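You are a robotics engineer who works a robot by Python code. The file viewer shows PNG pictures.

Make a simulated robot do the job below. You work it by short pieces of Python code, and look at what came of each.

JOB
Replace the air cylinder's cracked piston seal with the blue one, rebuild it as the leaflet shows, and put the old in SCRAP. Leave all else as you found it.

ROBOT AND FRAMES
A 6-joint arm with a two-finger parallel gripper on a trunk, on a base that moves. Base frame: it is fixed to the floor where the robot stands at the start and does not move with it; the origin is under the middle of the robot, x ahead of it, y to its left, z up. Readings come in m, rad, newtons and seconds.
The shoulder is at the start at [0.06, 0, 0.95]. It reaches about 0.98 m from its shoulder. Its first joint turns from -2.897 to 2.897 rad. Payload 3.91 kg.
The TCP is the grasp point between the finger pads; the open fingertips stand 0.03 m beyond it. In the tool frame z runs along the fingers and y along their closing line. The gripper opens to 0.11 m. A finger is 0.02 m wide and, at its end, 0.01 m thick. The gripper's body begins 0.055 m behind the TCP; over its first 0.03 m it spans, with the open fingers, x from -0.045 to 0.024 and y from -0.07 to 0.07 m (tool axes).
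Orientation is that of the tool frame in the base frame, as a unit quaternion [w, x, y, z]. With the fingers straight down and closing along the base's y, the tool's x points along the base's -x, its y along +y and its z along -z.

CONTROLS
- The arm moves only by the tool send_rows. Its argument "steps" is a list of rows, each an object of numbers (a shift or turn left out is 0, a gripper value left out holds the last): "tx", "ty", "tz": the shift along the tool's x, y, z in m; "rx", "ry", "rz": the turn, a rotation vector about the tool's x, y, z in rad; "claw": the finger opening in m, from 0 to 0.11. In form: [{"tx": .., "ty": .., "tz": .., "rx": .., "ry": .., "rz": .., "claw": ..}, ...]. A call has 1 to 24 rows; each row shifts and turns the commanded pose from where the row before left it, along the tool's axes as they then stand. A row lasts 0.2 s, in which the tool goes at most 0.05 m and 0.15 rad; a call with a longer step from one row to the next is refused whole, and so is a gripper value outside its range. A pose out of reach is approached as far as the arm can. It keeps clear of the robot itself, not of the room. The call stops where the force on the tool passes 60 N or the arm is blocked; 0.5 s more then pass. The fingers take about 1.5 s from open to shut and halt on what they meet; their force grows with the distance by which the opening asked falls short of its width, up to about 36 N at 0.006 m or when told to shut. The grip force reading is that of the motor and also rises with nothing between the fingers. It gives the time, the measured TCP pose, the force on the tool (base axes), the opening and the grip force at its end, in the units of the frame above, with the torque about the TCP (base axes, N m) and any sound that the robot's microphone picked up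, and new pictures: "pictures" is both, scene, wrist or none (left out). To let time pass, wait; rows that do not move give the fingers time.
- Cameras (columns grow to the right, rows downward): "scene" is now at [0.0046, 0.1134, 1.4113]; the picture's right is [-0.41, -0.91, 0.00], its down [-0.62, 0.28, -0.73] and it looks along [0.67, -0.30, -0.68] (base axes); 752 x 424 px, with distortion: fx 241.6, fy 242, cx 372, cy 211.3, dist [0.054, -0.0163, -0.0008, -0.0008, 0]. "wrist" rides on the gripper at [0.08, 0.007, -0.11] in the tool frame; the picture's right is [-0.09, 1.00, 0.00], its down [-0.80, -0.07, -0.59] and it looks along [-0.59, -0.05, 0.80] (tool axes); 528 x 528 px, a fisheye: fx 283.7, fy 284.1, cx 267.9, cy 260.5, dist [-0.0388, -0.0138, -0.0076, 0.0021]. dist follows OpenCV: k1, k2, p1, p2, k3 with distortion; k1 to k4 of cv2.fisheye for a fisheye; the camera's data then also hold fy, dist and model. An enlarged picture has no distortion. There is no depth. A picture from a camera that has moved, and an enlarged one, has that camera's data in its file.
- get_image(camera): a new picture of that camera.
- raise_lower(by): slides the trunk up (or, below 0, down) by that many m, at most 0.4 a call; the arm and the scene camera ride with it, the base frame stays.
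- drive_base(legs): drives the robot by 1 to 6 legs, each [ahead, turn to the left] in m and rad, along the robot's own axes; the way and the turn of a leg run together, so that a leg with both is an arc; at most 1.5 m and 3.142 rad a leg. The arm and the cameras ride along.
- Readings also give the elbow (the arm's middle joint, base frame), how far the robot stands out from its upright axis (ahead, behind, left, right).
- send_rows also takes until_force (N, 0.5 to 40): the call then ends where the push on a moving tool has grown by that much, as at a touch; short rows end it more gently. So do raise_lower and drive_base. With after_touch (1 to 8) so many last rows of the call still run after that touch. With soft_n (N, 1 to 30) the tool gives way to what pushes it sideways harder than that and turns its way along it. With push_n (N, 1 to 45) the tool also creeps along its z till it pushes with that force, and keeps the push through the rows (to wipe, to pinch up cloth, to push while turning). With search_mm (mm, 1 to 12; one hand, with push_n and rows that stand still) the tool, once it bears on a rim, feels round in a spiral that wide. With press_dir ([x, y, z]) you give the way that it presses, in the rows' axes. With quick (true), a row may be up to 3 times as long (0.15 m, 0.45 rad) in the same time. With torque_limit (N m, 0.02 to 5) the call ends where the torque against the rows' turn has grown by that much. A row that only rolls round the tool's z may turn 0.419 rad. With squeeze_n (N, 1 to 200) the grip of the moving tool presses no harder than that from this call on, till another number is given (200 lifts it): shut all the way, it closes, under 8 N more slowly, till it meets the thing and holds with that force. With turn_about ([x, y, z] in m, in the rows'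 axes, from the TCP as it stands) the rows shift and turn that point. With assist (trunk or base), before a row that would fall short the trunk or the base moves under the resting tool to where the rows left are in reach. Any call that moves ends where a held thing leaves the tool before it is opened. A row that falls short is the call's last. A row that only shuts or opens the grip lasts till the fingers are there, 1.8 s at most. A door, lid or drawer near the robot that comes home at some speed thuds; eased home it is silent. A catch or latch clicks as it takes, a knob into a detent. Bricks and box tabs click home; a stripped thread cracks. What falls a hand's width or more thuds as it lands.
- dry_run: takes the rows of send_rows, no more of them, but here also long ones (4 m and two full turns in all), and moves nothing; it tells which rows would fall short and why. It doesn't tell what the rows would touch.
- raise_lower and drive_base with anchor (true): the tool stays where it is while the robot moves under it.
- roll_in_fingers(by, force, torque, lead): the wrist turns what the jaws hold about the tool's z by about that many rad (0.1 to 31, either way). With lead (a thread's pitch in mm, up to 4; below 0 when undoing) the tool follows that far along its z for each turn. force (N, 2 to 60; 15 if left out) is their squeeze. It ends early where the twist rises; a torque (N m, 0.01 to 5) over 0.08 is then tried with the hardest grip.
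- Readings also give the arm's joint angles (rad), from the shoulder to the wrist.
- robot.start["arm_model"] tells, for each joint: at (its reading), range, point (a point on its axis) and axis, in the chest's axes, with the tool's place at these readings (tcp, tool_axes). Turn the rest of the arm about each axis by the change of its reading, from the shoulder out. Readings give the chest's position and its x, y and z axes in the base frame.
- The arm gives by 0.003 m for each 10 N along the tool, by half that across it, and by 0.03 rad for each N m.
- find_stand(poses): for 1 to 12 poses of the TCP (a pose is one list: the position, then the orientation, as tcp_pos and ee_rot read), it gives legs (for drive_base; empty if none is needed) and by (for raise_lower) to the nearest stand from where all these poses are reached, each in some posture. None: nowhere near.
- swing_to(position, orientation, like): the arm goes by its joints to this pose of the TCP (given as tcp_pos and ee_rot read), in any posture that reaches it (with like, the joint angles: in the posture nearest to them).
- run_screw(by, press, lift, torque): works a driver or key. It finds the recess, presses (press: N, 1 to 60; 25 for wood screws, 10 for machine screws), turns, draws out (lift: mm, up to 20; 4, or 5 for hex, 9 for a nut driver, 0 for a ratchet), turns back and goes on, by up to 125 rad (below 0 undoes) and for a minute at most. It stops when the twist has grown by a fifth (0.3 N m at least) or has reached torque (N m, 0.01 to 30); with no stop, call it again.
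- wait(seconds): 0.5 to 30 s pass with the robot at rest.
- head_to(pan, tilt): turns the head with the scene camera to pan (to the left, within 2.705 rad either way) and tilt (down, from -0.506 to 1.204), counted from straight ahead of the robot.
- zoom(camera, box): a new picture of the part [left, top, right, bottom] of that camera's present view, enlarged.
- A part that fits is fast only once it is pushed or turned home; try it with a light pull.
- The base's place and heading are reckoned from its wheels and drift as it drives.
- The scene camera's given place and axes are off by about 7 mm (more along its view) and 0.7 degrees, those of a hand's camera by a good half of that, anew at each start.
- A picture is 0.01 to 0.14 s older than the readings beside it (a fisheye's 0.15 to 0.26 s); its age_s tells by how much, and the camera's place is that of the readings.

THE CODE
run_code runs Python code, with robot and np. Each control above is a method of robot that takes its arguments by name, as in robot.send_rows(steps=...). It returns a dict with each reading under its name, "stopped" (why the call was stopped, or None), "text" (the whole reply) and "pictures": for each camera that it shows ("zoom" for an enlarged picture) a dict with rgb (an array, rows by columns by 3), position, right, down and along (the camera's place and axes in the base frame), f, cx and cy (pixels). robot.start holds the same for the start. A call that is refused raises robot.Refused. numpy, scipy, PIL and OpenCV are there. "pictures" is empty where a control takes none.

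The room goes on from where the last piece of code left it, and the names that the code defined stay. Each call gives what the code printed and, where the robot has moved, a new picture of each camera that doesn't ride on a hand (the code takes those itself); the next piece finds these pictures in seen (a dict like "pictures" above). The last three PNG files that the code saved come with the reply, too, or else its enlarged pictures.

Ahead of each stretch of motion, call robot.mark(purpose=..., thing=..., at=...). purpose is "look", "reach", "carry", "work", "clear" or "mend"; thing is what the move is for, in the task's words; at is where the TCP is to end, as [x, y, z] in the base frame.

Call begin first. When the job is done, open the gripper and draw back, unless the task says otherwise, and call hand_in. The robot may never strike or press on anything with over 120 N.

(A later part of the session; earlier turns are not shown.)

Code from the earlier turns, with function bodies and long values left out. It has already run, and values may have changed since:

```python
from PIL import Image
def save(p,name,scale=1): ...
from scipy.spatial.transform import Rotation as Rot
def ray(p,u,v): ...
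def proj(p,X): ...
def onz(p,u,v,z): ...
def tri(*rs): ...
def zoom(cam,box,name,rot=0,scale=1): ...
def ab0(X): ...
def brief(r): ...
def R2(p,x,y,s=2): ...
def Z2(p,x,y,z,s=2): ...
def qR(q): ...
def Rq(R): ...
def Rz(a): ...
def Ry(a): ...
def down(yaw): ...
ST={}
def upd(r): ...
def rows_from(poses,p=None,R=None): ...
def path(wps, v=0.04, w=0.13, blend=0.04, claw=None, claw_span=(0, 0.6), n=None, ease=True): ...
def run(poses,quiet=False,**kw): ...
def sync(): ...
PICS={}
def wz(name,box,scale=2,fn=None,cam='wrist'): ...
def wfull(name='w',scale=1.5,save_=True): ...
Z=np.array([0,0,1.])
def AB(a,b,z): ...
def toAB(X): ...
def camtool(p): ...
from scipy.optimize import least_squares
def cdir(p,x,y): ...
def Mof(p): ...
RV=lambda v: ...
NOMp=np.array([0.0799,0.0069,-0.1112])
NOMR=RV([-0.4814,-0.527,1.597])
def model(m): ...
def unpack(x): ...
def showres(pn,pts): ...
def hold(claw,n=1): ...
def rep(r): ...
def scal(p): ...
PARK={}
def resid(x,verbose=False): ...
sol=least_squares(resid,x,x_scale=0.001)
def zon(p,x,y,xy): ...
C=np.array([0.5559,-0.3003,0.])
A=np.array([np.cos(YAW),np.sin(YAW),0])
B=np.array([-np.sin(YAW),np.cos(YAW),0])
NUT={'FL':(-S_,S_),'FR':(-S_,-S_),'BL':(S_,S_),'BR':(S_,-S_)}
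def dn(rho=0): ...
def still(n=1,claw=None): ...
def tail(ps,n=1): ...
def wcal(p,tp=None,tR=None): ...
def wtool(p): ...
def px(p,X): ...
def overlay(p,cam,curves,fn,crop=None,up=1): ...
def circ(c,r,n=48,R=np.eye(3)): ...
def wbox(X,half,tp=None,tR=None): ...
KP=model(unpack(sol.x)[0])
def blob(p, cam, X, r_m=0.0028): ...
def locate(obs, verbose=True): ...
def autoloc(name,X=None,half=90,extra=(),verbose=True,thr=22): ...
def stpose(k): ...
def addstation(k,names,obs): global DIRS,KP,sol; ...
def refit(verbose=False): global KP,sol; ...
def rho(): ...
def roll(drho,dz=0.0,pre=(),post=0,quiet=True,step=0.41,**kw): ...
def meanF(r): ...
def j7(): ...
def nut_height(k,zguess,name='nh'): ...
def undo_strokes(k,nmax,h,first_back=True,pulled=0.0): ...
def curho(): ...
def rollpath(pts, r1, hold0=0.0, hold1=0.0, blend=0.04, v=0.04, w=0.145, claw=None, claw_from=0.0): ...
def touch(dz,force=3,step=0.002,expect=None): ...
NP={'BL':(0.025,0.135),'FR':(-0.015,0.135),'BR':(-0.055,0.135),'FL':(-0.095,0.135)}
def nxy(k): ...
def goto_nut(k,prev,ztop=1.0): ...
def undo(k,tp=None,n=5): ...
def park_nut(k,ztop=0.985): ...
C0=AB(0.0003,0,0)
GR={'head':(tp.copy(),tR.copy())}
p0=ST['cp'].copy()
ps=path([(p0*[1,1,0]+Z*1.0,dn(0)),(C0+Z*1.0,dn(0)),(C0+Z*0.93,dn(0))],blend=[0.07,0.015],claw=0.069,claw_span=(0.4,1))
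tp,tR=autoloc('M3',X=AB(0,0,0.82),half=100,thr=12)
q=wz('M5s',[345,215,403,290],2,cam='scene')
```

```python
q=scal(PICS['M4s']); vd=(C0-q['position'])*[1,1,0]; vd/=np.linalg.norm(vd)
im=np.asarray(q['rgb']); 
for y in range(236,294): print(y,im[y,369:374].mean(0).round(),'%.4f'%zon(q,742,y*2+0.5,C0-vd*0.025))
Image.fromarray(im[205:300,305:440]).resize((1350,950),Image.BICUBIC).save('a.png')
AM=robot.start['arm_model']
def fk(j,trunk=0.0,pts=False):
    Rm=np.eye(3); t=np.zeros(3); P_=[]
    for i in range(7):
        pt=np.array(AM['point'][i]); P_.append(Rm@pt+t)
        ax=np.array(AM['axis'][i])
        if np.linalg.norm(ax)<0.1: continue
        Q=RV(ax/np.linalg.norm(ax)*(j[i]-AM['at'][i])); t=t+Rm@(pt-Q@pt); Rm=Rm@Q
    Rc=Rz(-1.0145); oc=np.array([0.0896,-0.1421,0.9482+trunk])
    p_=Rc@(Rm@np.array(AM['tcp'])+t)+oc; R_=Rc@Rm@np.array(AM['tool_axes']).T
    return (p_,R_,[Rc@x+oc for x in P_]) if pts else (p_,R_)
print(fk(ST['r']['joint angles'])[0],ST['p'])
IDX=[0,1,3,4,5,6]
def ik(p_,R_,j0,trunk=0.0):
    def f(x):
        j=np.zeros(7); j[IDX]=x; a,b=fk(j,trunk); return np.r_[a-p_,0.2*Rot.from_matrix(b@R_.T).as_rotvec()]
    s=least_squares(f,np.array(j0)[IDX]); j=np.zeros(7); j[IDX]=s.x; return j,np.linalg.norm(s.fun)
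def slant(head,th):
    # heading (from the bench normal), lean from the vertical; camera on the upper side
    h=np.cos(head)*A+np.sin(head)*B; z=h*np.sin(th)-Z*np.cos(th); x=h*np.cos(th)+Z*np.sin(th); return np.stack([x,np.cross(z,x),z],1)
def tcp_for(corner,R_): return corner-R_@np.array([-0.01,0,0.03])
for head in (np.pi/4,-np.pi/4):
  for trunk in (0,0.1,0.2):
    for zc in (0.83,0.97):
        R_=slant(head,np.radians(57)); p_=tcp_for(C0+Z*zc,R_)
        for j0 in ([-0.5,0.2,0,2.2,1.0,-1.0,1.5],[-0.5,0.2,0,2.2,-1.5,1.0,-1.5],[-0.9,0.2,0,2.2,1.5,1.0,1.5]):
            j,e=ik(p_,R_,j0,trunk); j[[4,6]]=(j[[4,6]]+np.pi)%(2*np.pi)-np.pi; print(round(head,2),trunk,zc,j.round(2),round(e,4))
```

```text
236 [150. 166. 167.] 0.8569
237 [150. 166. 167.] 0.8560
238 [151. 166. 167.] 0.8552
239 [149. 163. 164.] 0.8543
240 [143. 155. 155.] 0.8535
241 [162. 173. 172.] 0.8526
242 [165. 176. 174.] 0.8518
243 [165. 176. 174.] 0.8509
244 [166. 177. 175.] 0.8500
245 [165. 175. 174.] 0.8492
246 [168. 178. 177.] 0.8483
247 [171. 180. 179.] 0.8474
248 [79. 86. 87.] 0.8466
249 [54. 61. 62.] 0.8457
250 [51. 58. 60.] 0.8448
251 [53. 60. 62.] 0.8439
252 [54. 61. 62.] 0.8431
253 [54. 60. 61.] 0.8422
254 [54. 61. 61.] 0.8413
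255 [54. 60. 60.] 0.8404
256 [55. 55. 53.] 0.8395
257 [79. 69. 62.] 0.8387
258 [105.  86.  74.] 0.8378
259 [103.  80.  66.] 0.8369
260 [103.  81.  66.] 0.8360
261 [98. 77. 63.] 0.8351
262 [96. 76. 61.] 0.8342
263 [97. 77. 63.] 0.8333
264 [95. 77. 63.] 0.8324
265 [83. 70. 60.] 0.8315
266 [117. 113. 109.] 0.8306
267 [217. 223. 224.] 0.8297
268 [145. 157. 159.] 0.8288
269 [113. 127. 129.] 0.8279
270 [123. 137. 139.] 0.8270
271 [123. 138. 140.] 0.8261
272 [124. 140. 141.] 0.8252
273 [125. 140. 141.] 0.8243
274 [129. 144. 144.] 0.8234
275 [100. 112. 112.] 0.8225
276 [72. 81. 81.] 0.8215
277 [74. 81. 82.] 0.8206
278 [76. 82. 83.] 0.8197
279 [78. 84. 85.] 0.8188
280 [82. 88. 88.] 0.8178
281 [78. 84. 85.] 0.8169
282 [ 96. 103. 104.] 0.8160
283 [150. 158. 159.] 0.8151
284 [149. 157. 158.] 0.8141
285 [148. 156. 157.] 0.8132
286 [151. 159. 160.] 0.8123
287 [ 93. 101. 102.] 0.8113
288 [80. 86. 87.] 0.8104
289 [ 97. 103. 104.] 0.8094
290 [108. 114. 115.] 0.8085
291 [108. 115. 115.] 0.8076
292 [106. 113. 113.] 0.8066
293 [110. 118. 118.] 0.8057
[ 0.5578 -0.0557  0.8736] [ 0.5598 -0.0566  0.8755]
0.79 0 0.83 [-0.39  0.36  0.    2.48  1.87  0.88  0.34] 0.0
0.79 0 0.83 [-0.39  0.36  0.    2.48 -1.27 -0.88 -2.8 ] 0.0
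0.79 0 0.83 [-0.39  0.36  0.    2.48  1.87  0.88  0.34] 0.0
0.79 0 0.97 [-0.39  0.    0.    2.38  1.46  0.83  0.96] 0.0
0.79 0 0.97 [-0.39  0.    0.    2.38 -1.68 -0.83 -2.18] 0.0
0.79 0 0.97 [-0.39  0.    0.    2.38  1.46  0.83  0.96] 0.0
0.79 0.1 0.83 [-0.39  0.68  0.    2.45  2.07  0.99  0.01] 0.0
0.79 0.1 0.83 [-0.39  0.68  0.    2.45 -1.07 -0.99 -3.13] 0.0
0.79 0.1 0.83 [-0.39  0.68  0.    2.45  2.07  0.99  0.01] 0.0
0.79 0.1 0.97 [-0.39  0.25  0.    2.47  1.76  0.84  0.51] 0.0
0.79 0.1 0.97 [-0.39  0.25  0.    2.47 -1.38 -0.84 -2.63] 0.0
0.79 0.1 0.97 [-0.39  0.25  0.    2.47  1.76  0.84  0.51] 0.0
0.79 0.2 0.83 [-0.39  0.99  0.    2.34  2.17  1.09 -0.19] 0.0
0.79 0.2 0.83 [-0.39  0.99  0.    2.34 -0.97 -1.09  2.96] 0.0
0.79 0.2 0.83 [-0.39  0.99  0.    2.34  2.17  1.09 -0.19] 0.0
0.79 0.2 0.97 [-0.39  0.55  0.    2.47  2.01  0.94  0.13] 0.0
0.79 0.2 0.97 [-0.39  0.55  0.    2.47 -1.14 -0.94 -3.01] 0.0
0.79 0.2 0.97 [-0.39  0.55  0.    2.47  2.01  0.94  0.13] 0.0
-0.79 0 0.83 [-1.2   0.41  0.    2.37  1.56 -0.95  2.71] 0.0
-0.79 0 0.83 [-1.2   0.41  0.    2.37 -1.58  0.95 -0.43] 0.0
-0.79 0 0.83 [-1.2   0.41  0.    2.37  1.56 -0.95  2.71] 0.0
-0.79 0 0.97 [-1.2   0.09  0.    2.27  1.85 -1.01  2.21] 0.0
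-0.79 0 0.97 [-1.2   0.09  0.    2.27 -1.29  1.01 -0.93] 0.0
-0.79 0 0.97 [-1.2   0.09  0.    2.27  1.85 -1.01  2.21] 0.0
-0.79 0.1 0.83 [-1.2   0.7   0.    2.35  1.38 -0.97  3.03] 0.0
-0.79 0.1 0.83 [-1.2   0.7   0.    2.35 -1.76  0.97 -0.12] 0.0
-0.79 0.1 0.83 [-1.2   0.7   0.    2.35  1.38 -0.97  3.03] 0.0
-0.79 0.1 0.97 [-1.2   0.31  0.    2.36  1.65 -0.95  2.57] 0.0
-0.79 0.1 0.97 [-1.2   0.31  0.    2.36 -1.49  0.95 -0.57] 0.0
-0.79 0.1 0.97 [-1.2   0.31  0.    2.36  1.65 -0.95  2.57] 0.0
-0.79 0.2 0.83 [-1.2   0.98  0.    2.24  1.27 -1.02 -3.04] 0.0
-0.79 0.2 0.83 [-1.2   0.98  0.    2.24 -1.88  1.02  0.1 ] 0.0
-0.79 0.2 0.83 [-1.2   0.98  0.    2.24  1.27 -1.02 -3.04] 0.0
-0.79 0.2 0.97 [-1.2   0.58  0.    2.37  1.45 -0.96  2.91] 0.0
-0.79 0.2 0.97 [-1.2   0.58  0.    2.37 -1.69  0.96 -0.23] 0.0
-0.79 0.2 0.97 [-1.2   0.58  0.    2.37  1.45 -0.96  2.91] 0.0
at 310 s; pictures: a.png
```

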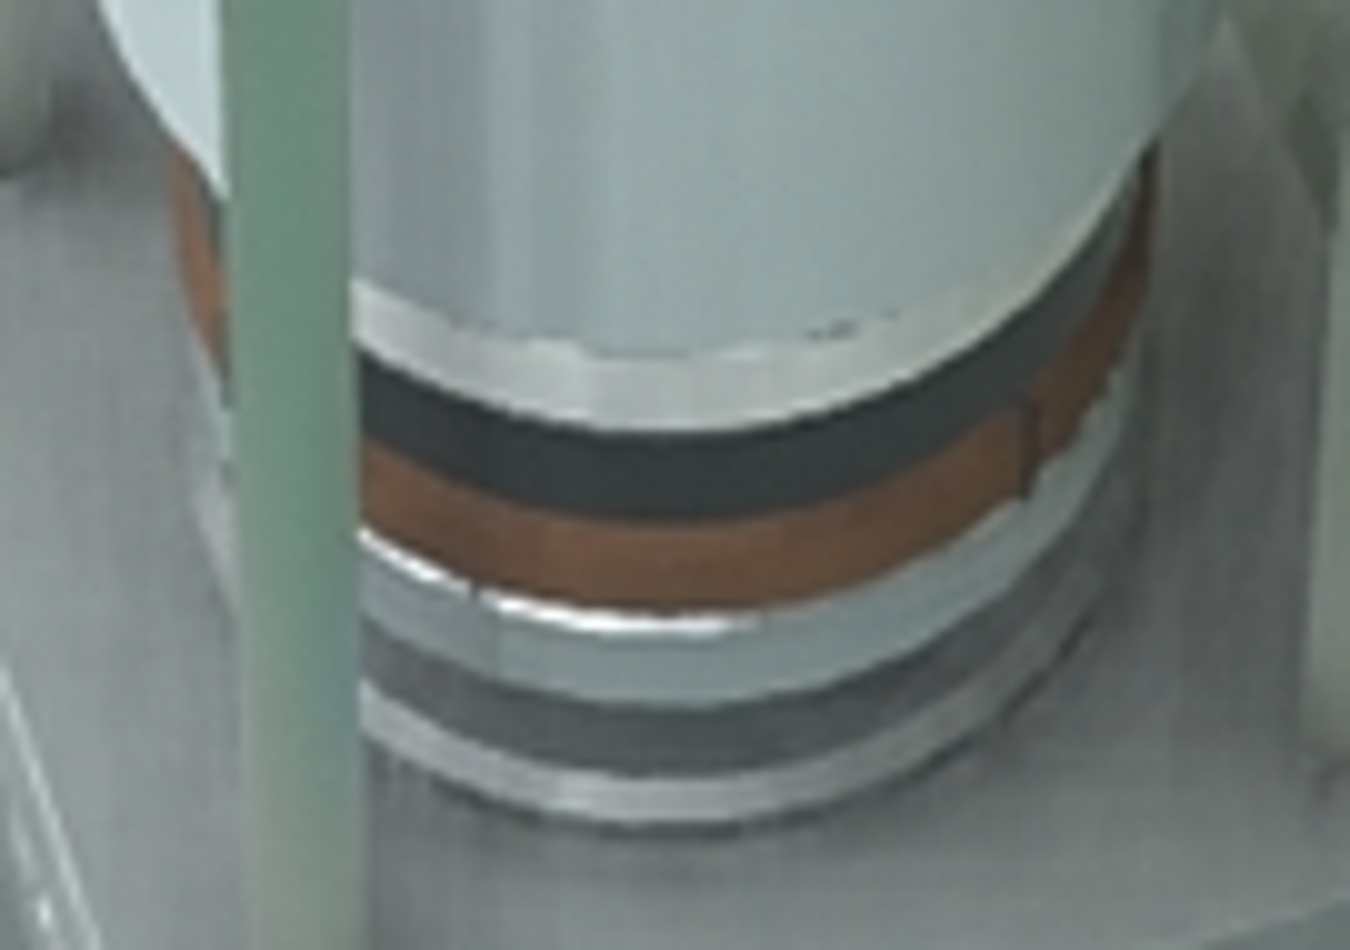

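```python
from scipy.interpolate import PchipInterpolator
def onplane(cam,x,y,n,d):
    o,v=R2(cam,x,y,cam['scale']); return o+v*(d-o@n)/(v@n)
c=wtool(PICS['D2'])
for uv in [(177,718),(110,738),(215,592),(893,657),(963,665),(845,540)]:
    print(uv,onplane(c,*uv,np.array([1.,0,0]),0.008))
TH=np.radians(57); HD=np.pi/4
RS=slant(HD,TH); Hd=np.cos(HD)*A+np.sin(HD)*B; Ld=np.cross(Z,Hd)
def cpose(x,y,z,R_=None):
    R_=RS if R_ is None else R_
    return tcp_for(C0+Hd*x+Ld*y+Z*z,R_),R_
def hand_pts(w_=0.07):
    P_=[]
    for sy in (-1,1):
        for z in np.linspace(-0.055,0.03,8):
            for x in (-0.01,0.01):
                for t in (0,0.01 if z>0.01 else 0.018): P_.append((x,sy*(w_/2+t),z))
    for y in np.linspace(-0.072,0.072,9):
        for x in (-0.028,0,0.028):
            for z in (-0.055,-0.08,-0.105): P_.append((x,y,z))
    for y in (-0.018,0.018):
        for z in (-0.055,-0.095): P_.append((-0.047,y,z))
        for x in (0.058,0.10):
            for z in (-0.095,-0.135): P_.append((x,y+0.004,z))
    for a_ in np.linspace(0,6.28,10):
        for z in (-0.13,-0.17,-0.21,-0.25): P_.append((0.058*np.cos(a_),0.058*np.sin(a_),z))
    return np.array(P_)
def clearance(poses,w_=0.07,skip=()):
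    H=hand_pts(w_); worst={}
    obst={'rod':(0,0,0.006,0.953),'barrel':(-0.08,0.23,0.029,0.861),'head':(0.03,0.225,0.052,0.812),'block':(0,0,0.052,0.809)}
    for k,(a_,b_) in NUT.items(): obst['tie'+k]=(a_,b_,0.003,0.921)
    for k,(a_,b_) in NP.items(): obst['nut'+k]=(a_,b_,0.012,0.802)
    for i,q_ in enumerate(poses):
        W=H@q_[1].T+q_[0]; a_=(W-C)@A; b_=(W-C)@B; z=W[:,2]
        d={k:np.hypot(np.maximum(np.hypot(a_-o[0],b_-o[1])-o[2],0),np.maximum(z-o[3],0)).min() for k,o in obst.items() if k not in skip}
        d['table']=z.min()-0.779; d['wall']=b_.min()+0.545
        msk=(b_<-0.04)&(z<1.06); d['leaflet']=(0.165+(z[msk]-0.78)*0.2-a_[msk]).min() if msk.any() else 1
        for k,v in d.items():
            if k not in worst or v<worst[k][0]: worst[k]=(round(float(v),4),i)
    return {k:v for k,v in worst.items() if v[0]<0.04}
def jpath(wps,jlast=None,v=0.04,w=0.135,claw=None,claw_from=0.0,tt=None):
    # smooth path in joint space through the poses wps; each (pos,R) or (pos,R,jseed)
    j=np.array(ST['r']['joint angles']); W=[(ST['cp'],ST['cR'])]+list(wps); J=[]
    for q_ in W:
        j,e=ik(q_[0],q_[1],q_[2] if len(q_)>2 else j); assert e<1e-4,(e,j); J.append(j)
    J=np.array(J)
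    if tt is None: tt=np.r_[0,np.cumsum([max(np.linalg.norm(b[0]-a[0])/v,Rot.from_matrix(a[1].T@b[1]).magnitude()/w) for a,b in zip(W,W[1:])])]
    sp_=PchipInterpolator(tt,J); ts=np.linspace(0,tt[-1],400); D_=[fk(x) for x in sp_(ts)]
    ds=[max(np.linalg.norm(b[0]-a[0])/v,Rot.from_matrix(a[1].T@b[1]).magnitude()/w,1e-9) for a,b in zip(D_,D_[1:])]; S=np.r_[0,np.cumsum(ds)]
    n=int(np.ceil(S[-1]+2)); wt=np.ones(n); wt[0]=wt[-1]=0.35; wt[1]=wt[-2]=0.75; tk=np.interp(np.cumsum(wt)/wt.sum()*S[-1],S,ts)
    out=[]
    for k,t in enumerate(tk):
        a,b=fk(sp_(t)); b=Rot.from_matrix(b).as_matrix(); out.append((a,b,claw if (claw is not None and (k+1)/n>claw_from) else None))
    out[-1]=(W[-1][0],W[-1][1],out[-1][2])
    print('rows',n,'joint range',sp_(ts).min(0).round(2),sp_(ts).max(0).round(2)); return out
JS=[-0.39,0.2,0,2.4,1.6,0.85,0.7]
p0=ST['cp'].copy()
ps=jpath([(p0+Z*0.05,dn(0)),(*cpose(-0.03,0,1.0),JS),cpose(-0.022,0,0.94),cpose(-0.02,0,0.875)],claw=0.046,claw_from=0.3)
print(clearance(ps[3:],0.068))
for q_ in ps: print(toAB(q_[0]),q_[1][:,2].round(2))
```

```text
(177, 718) [ 0.008  -0.0306  0.0059]
(110, 738) [ 0.008  -0.0359  0.0034]
(215, 592) [ 0.008  -0.031   0.0308]
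(893, 657) [0.008  0.0303 0.0059]
(963, 665) [0.008  0.0356 0.0035]
(845, 540) [0.008  0.0306 0.0299]
rows 26 joint range [-1.32 -0.08  0.    1.96 -0.    0.79  0.52] [-0.3   0.34  0.    2.49  1.71  0.92  1.07]
{'rod': (0.0289, 22), 'tieFL': (0.0068, 22), 'tieFR': (0.0308, 22), 'tieBR': (0.0067, 21)}
[-0.0795  0.2303  0.8889] [-0. -0. -1.]
[-0.0799  0.2301  0.9175] [-0.01 -0.   -1.  ]
[-0.0754  0.2205  0.9519] [ 0.05  0.03 -1.  ]
[-0.0682  0.2005  0.9685] [ 0.08  0.08 -0.99]
[-0.0622  0.1805  0.9784] [ 0.09  0.11 -0.99]
[-0.0572  0.1611  0.9855] [ 0.11  0.15 -0.98]
[-0.0531  0.1423  0.9909] [ 0.13  0.19 -0.97]
[-0.0499  0.1242  0.9954] [ 0.15  0.22 -0.96]
[-0.0472  0.1068  0.9992] [ 0.18  0.26 -0.95]
[-0.0451  0.0902  1.0025] [ 0.21  0.29 -0.93]
[-0.0434  0.0743  1.0055] [ 0.25  0.32 -0.92]
[-0.0421  0.059   1.0083] [ 0.28  0.34 -0.9 ]
[-0.041   0.0445  1.0109] [ 0.33  0.36 -0.87]
[-0.0401  0.0307  1.0134] [ 0.37  0.38 -0.85]
[-0.0394  0.0176  1.0157] [ 0.42  0.39 -0.82]
[-0.0387  0.0053  1.018 ] [ 0.47  0.4  -0.79]
[-0.0381 -0.0061  1.0202] [ 0.52  0.4  -0.75]
[-0.0375 -0.0165  1.0222] [ 0.57  0.4  -0.72]
[-0.0368 -0.0254  1.0238] [ 0.63  0.39 -0.68]
[-0.0361 -0.0324  1.025 ] [ 0.68  0.38 -0.63]
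[-0.0354 -0.0361  1.0254] [ 0.73  0.36 -0.58]
[-0.0337 -0.0338  1.0177] [ 0.77  0.35 -0.54]
[-0.0299 -0.0307  0.9798] [ 0.76  0.35 -0.54]
[-0.0283 -0.0282  0.9417] [ 0.76  0.36 -0.54]
[-0.0278 -0.0278  0.9131] [ 0.76  0.36 -0.54]
[-0.0278 -0.0281  0.8997] [ 0.76  0.36 -0.54]
at 310 s; pictures: none, as the robot has not moved
```

```python
robot.mark(purpose='clear',thing='barrel',at=list(ST['cp']+Z*0.04))
r=run([(ST['cp']-Z*0.0007,ST['cR'],None)]*2+[(ST['cp']-Z*0.0007,ST['cR'],0.068)],quiet=True)
PARK['barrel']=(ST['cp'].copy(),ST['cR'].copy())
robot.mark(purpose='reach',thing='piston top disc',at=list(cpose(-0.001,0,0.848)[0]))
p0=ST['cp'].copy()
ps=jpath([(p0+Z*0.05,dn(0)),(*cpose(-0.035,0,0.99),JS),cpose(-0.027,0,0.935),cpose(-0.025,0,0.872)],claw=0.046,claw_from=0.3,v=0.035)
print(clearance(ps[8:],0.046))
r=run(tail(ps,4))
p=wfull('w')
tp,tR=autoloc('N1',X=AB(0,0,0.82),half=110,thr=12)
q=wz('N1s',[338,210,425,295],2,cam='scene')
```

```text
rows 26 joint range [-1.32 -0.07  0.    1.96 -0.    0.79  0.51] [-0.29  0.34  0.    2.5   1.7   0.92  1.02]
{'rod': (0.0207, 17), 'tieFL': (0.0123, 16), 'tieFR': (0.0203, 17), 'tieBR': (0.0122, 16)}
t 317.7 | stop None | AB [-0.0311 -0.0298  0.8951] err mm [ 0.8  1.7 -1.6] mrad [ 4. -2. -0.] | F [-0.2, 0.0, 0.0] M [0.05, -0.02, -0.01] | w 0.0456 ff 0.1 | j [-0.321, 0.23, 0.0, 2.505, 1.716, 0.878, 0.49] ['mean force: [-0.04, 0.1, -0.12]']
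screws []
Traceback (most recent call last):
  File "code53", line 11, in <module>
    tp,tR=autoloc('N1',X=AB(0,0,0.82),half=110,thr=12)
          ~~~~~~~^^^^^^^^^^^^^^^^^^^^^^^^^^^^^^^^^^^^^
  File "code32", line 8, in autoloc
    return locate(obs+list(extra),verbose)
  File "code29", line 21, in locate
    p0=obs[0][0]; ds=[cdir(o[0],o[2],o[3]) for o in obs]
       ~~~^^^
IndexError: list index out of range
at 318 s; pictures: scene, w.png, N1.png
```

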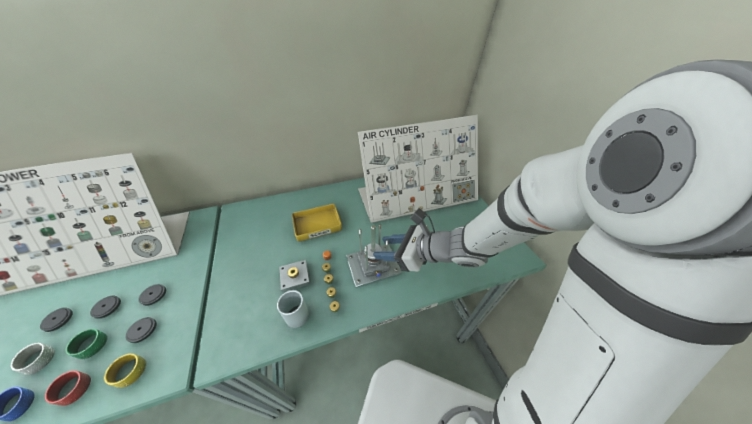

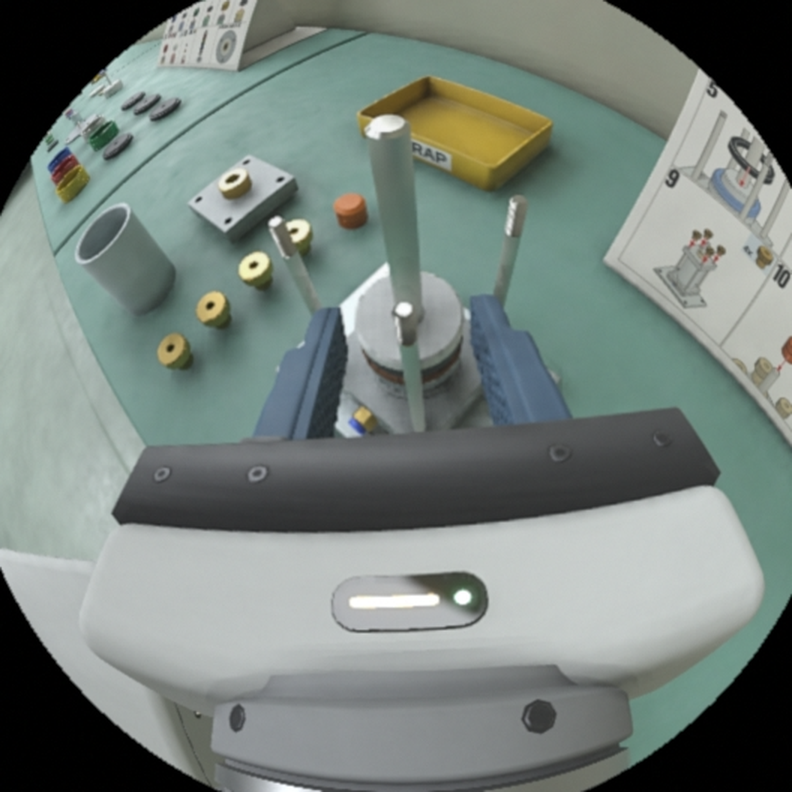

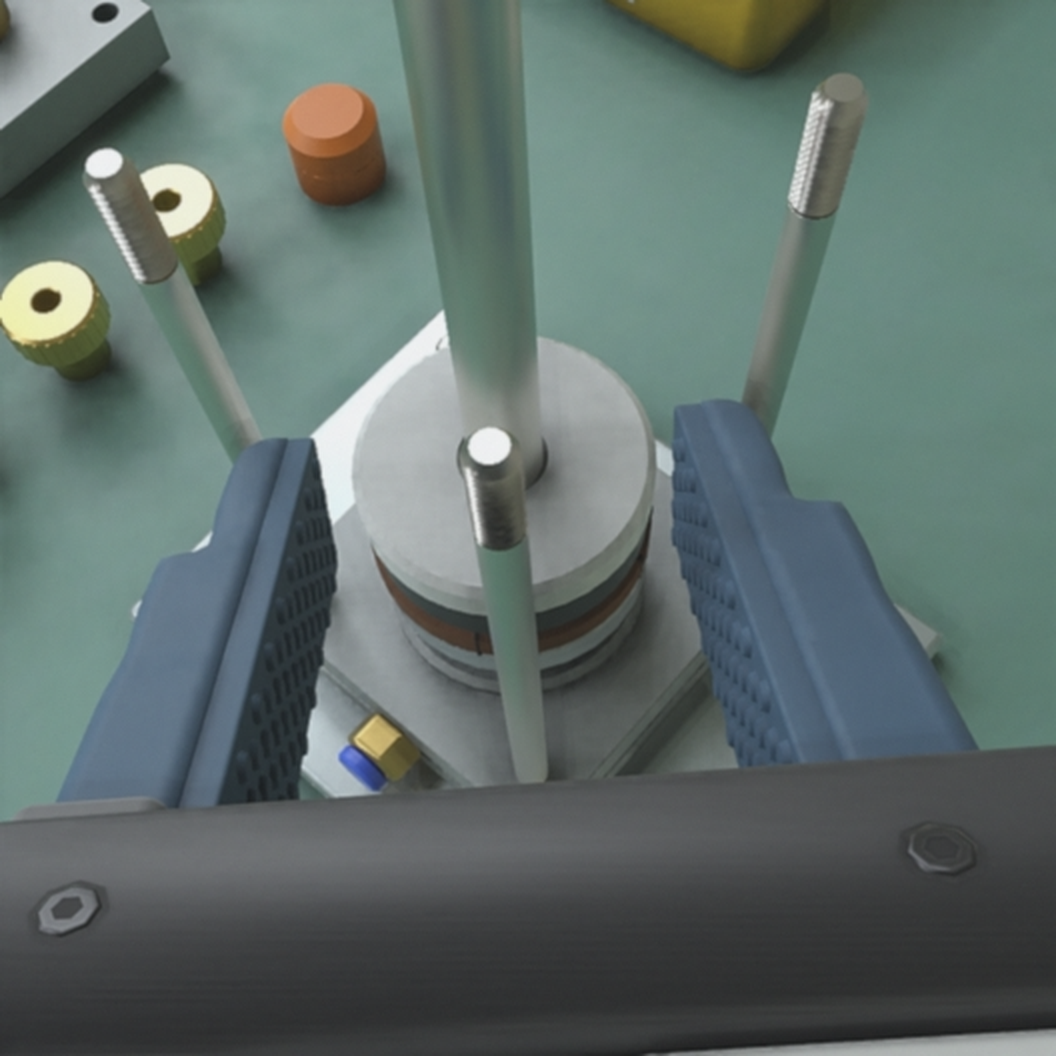

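```python
mm=unpack(sol.x)[0]; KM=model(mm)
for k in NUT: KP['t'+k]=KM['n'+k]*[1,1,0]+Z*0.9206
p=PICS['N1']
tp,tR=locate([(p,KP['tFL'],104,163),(p,KP['tFR'],489,445),(p,KP['tBR'],843,88)])
def toH(X): return np.array([(X-C0)@Hd,(X-C0)@Ld,X[2]])
def corner(tp,tR): return toH(tp+tR@np.array([-0.01,0,0.03]))
print('corner',corner(tp,tR),'centre',toAB(np.mean([KP['t'+k] for k in NUT],0)))
p=wz('N2',[225,170,325,270],2); cam=wcal(p,tp,tR)
overlay(p,cam,[(circ(C0+Z*0.8545,0.0245,90),(255,0,0)),(circ(C0+Z*0.8545,0.007),(255,0,0)),(circ(C0+Z*0.847,0.025,60),(0,255,0)),(circ(C0+Z*0.8305,0.025,60),(0,0,255))],'N2.png')
q=wz('N2s',[350,218,404,280],2,cam='scene')
```

```text
true AB [-0.0316 -0.0313  0.8938] true-cmd mm (A,B,z) [-0.32  0.35 -2.9 ] rot [ 3.  -1.7  0.7] | from reading [-0.8 -0.8 -1.3 -0.3 -0.1  0.4] res [ 0.2  0.5  0.1  0.2 -0.2 -0.3]
corner [-0.0249  0.0005  0.8692] centre [0.0002 0.     0.9206]
at 318 s; pictures: N2.png, N2s.png
```

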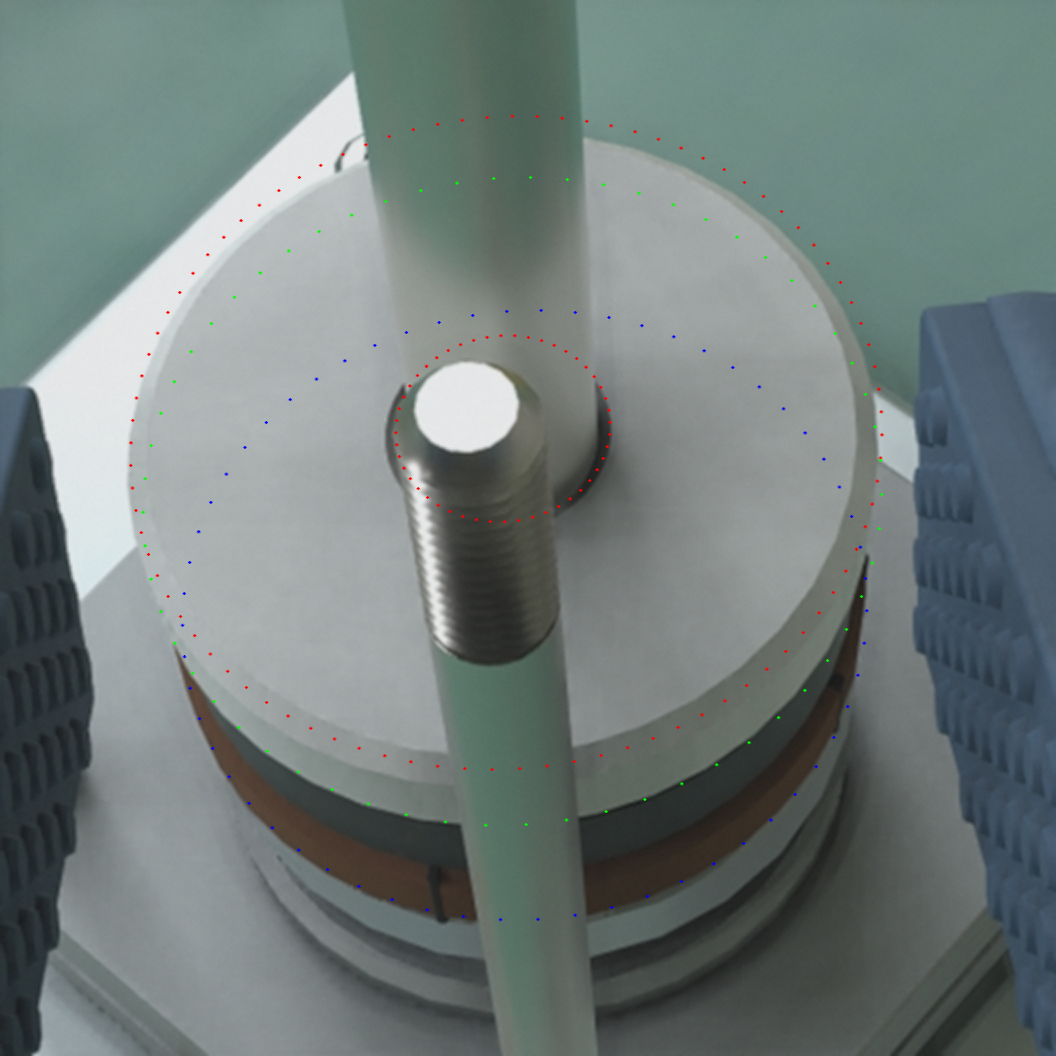

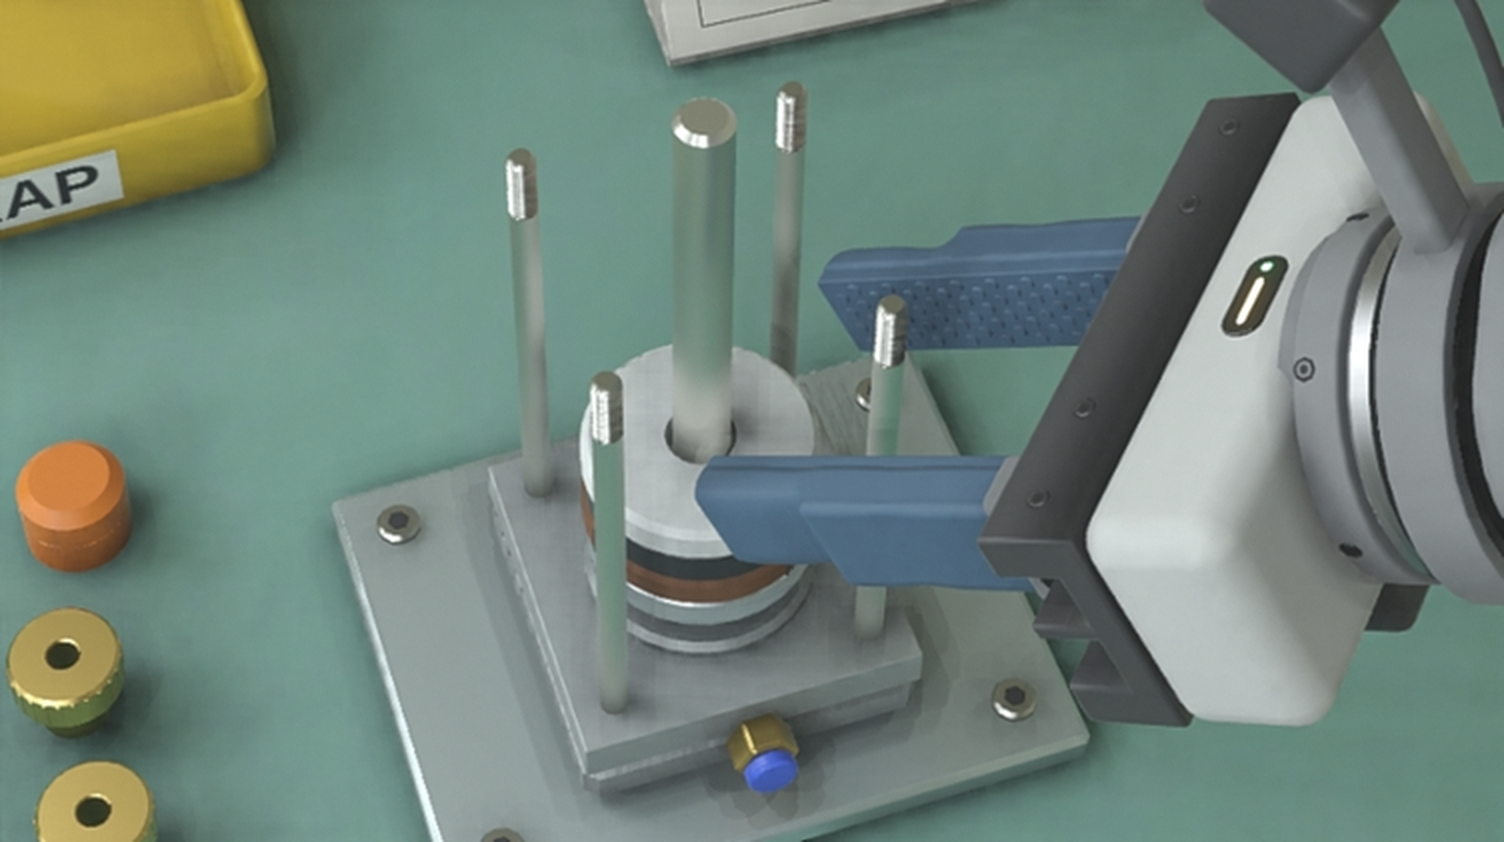

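```python
def locate2(wobs,sobs=(),verbose=True):
    # wobs: (wrist pic, world point, x, y); sobs: (scene pic, tool point, x, y)
    p0=wobs[0][0]; R2_=Mof(p0)@NOMR.T; p2=p0['position']-R2_@NOMp
    pm=(p0['tp']+p2)/2; Rm=RV(Rot.from_matrix(R2_@p0['tR'].T).as_rotvec()/2)@p0['tR']
    dw=[cdir(o[0],o[2],o[3]) for o in wobs]; dsn=[cdir(o[0],o[2],o[3]) for o in sobs]
    def e_(cam,X,d,f,sg):
        c=np.array([(X-cam['position'])@cam[k] for k in ('right','down','along')]); return list((c[:2]/c[2]-d[:2]/d[2])*c[2]/np.hypot(c[2]/f,sg))
    def f(x):
        out=list(x[:3]/0.0008)+list(x[3:]/0.0015); tp=pm+x[:3]; tR=RV(x[3:])@Rm
        for o,d in zip(wobs,dw): out+=e_(wcal(o[0],tp,tR),o[1],d,o[0]['f']*o[0]['scale'],0.0001)
        for o,d in zip(sobs,dsn): out+=e_(scal(o[0]),tp+tR@np.array(o[1]),d,o[0]['f']*o[0]['scale'],0.0003)
        return np.array(out)
    s=least_squares(f,np.zeros(6),x_scale=0.001); tp=pm+s.x[:3]; tR=RV(s.x[3:])@Rm
    if verbose:
        e=tp-ST['cp']; print('corner',corner(tp,tR),'true-cmd mm (fwd,left,z)',np.round(np.array([e@Hd,e@Ld,e[2]])*1000,2),'rot',np.round(Rot.from_matrix(tR@ST['cR'].T).as_rotvec()*1000,1),'| from reading',np.round(s.x*1000,1),'res',np.round(s.fun[6:],1))
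    return tp,tR
p=PICS['N1']; q=PICS['N2s']; hh=0.046/2+0.001
locate2([(p,KP['tFL'],104,163),(p,KP['tFR'],489,445),(p,KP['tBR'],843,88),(PICS['N2'],KP['tFR'],467,406)],[(q,(0.0096,hh,0.03),819,285),(q,(-0.0096,hh,0.03),862,349)])
print(px(scal(q),[KP['t'+k] for k in NUT]))
r=run(tail(path([cpose(-0.018,0,0.860),cpose(0.002,0,0.8595)],v=0.006,blend=0.006),4),until_force=6)
p=wz('N3',[165,105,385,325],2)
q=wz('N3s',[350,218,404,280],2,cam='scene')
print(px(wcal(p),[KP['t'+k] for k in NUT]))
```

```text
corner [-0.025   0.0005  0.8692] true-cmd mm (fwd,left,z) [-0.06  0.49 -2.81] rot [ 2.8 -1.3  0.5] | from reading [-0.9 -0.8 -1.3 -0.6  0.2  0.2] res [ 0.5  0.5  0.3  0.1 -0.3 -0.3 -0.3 -0.3 -0.8 -1.2 -0.4  0.7]
[[605.3565 381.1374]
 [892.5363 304.9802]
 [519.7788 157.5613]
 [792.1467  89.9846]]
t 320.4 | stop None | AB [-0.0131 -0.0117  0.8835] err mm [-0.5  1.1 -0.7] mrad [ 4. -2. -0.] | F [0.7, -0.1, -0.7] M [-0.01, 0.0, 0.0] | w 0.0456 ff 0.1 | j [-0.393, 0.281, 0.0, 2.475, 1.806, 0.855, 0.454] ['mean force: [-0.18, -0.03, -0.16]']
[[ 71.0379 412.3043]
 [514.0098 766.8083]
 [465.118   72.1489]
 [917.249  329.0753]]
at 320 s; pictures: scene, N3.png, N3s.png
```

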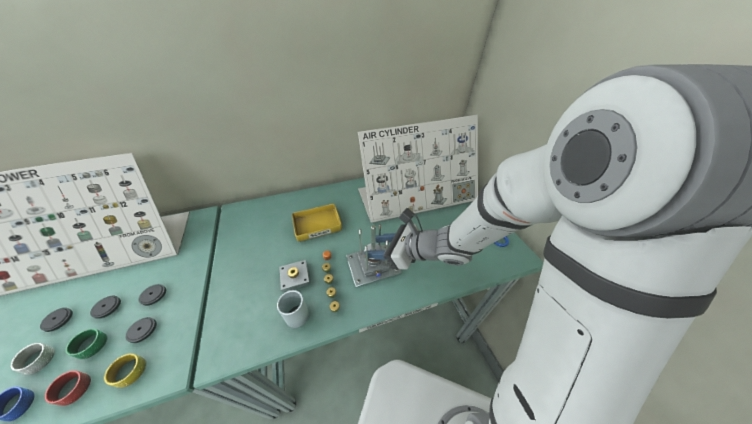

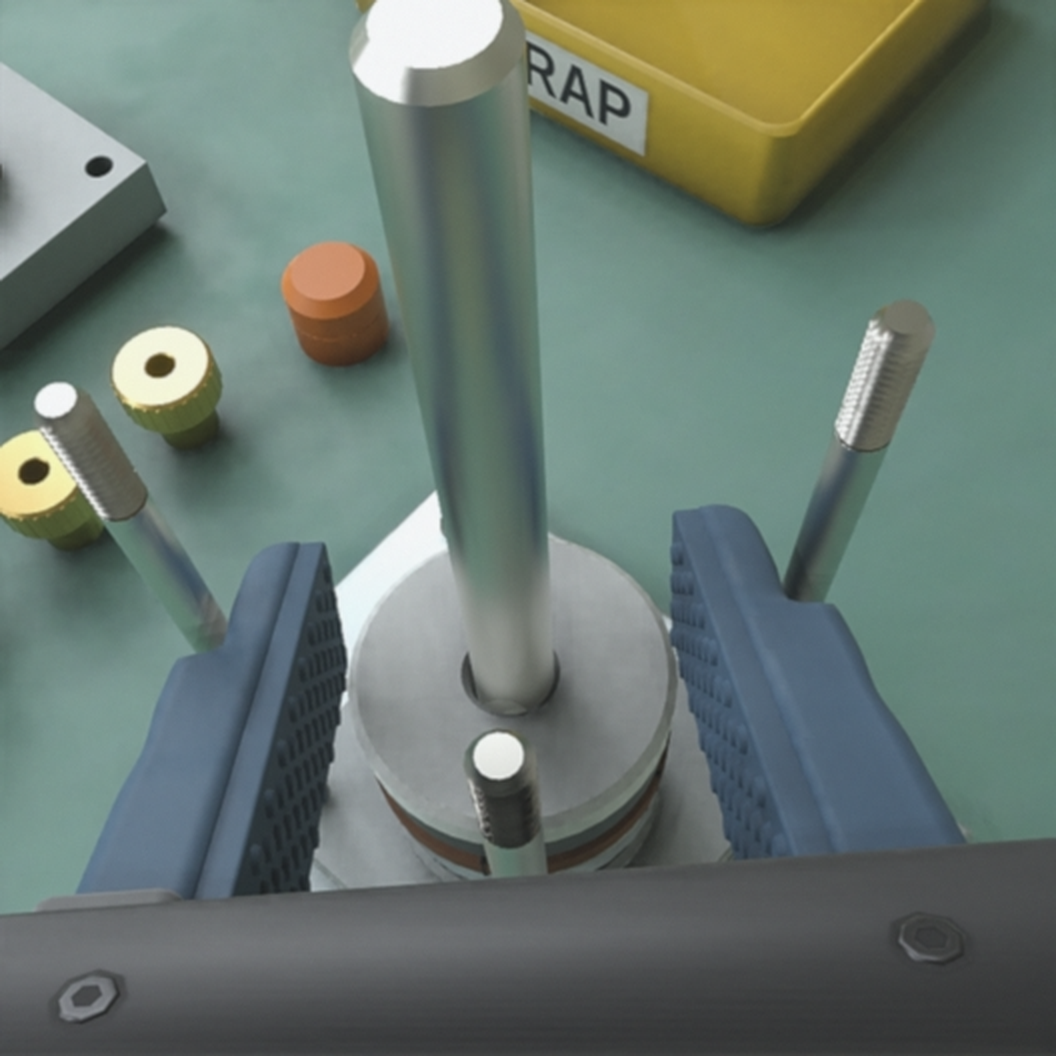

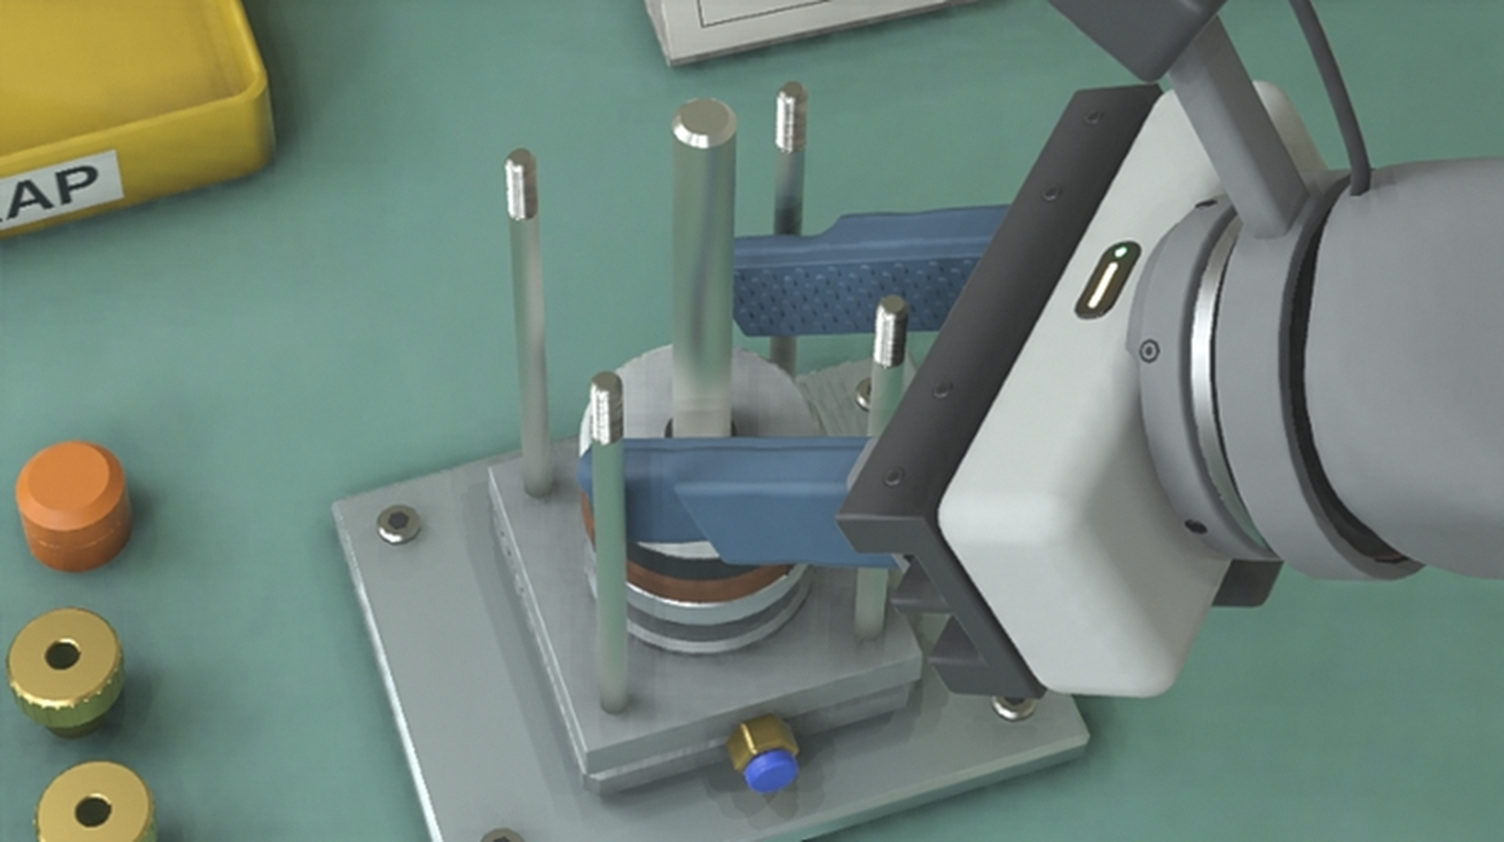

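```python
p=PICS['N3']; q=PICS['N3s']
tp,tR=locate2([(p,KP['tFL'],57,401),(p,KP['tFR'],498,756),(p,KP['tBR'],906,318)],[(q,(-0.0096,hh,0.03),745,335)])
cam=wcal(p,tp,tR); print('disc hole',toH(Z2(cam,511,675,0.8543)),'left/right',toH(Z2(cam,349,690,0.853)),toH(Z2(cam,677,680,0.853)))
```

```text
corner [0.0014 0.0001 0.8581] true-cmd mm (fwd,left,z) [-0.72  0.09 -1.53] rot [ 3.4 -2.9 -0.3] | from reading [-0.7 -0.  -0.6  0.  -0.2  0.7] res [-0.4  0.4  0.6 -0.  -0.3  0.   0.3  0.2]
disc hole [-0.0005  0.0003  0.8543] left/right [-0.0001  0.0248  0.853 ] [-0.003  -0.0241  0.853 ]
at 320 s; pictures: none, as the robot has not moved
```

```python
ST['cp']=ST['cp']-Z*0.0012-Hd*0.0005
r=run(hold(0.0508)+still(2))
r=run(tail(path([cpose(0.002,0.0002,0.8477)],v=0.0022,ease=False),3),until_force=5)
p=wz('N4',[165,105,385,325],2)
q=wz('N4s',[355,235,395,275],2,cam='scene')
p2=wz('N4b',[210,180,340,310],2)
print(px(wcal(p),[KP['t'+k] for k in NUT]))
```

```text
t 321.4 | stop None | AB [-0.0131 -0.0128  0.8837] err mm [-0.5  0.2  0.7] mrad [-0.  3.  1.] | F [0.8, 0.2, 0.1] M [-0.01, 0.02, 0.01] | w 0.0506 ff 0.0 | j [-0.398, 0.279, 0.0, 2.473, 1.806, 0.846, 0.457] ['mean force: [0.0, 0.01, -0.12]']
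t 323.1 | stop None | AB [-0.0119 -0.0113  0.874 ] err mm [0.8 0.8 1.6] mrad [-0.  3.  0.] | F [-0.1, -1.0, 0.1] M [-0.01, 0.03, -0.02] | w 0.0506 ff 0.1 | j [-0.398, 0.309, 0.0, 2.475, 1.833, 0.855, 0.417] ['mean force: [0.1, -0.31, 0.12]']
[[ 16.2595 353.2937]
 [500.27   739.2967]
 [450.7375 -11.3181]
 [946.0916 260.4967]]
at 323 s; pictures: scene, N4.png, N4s.png, N4b.png
```

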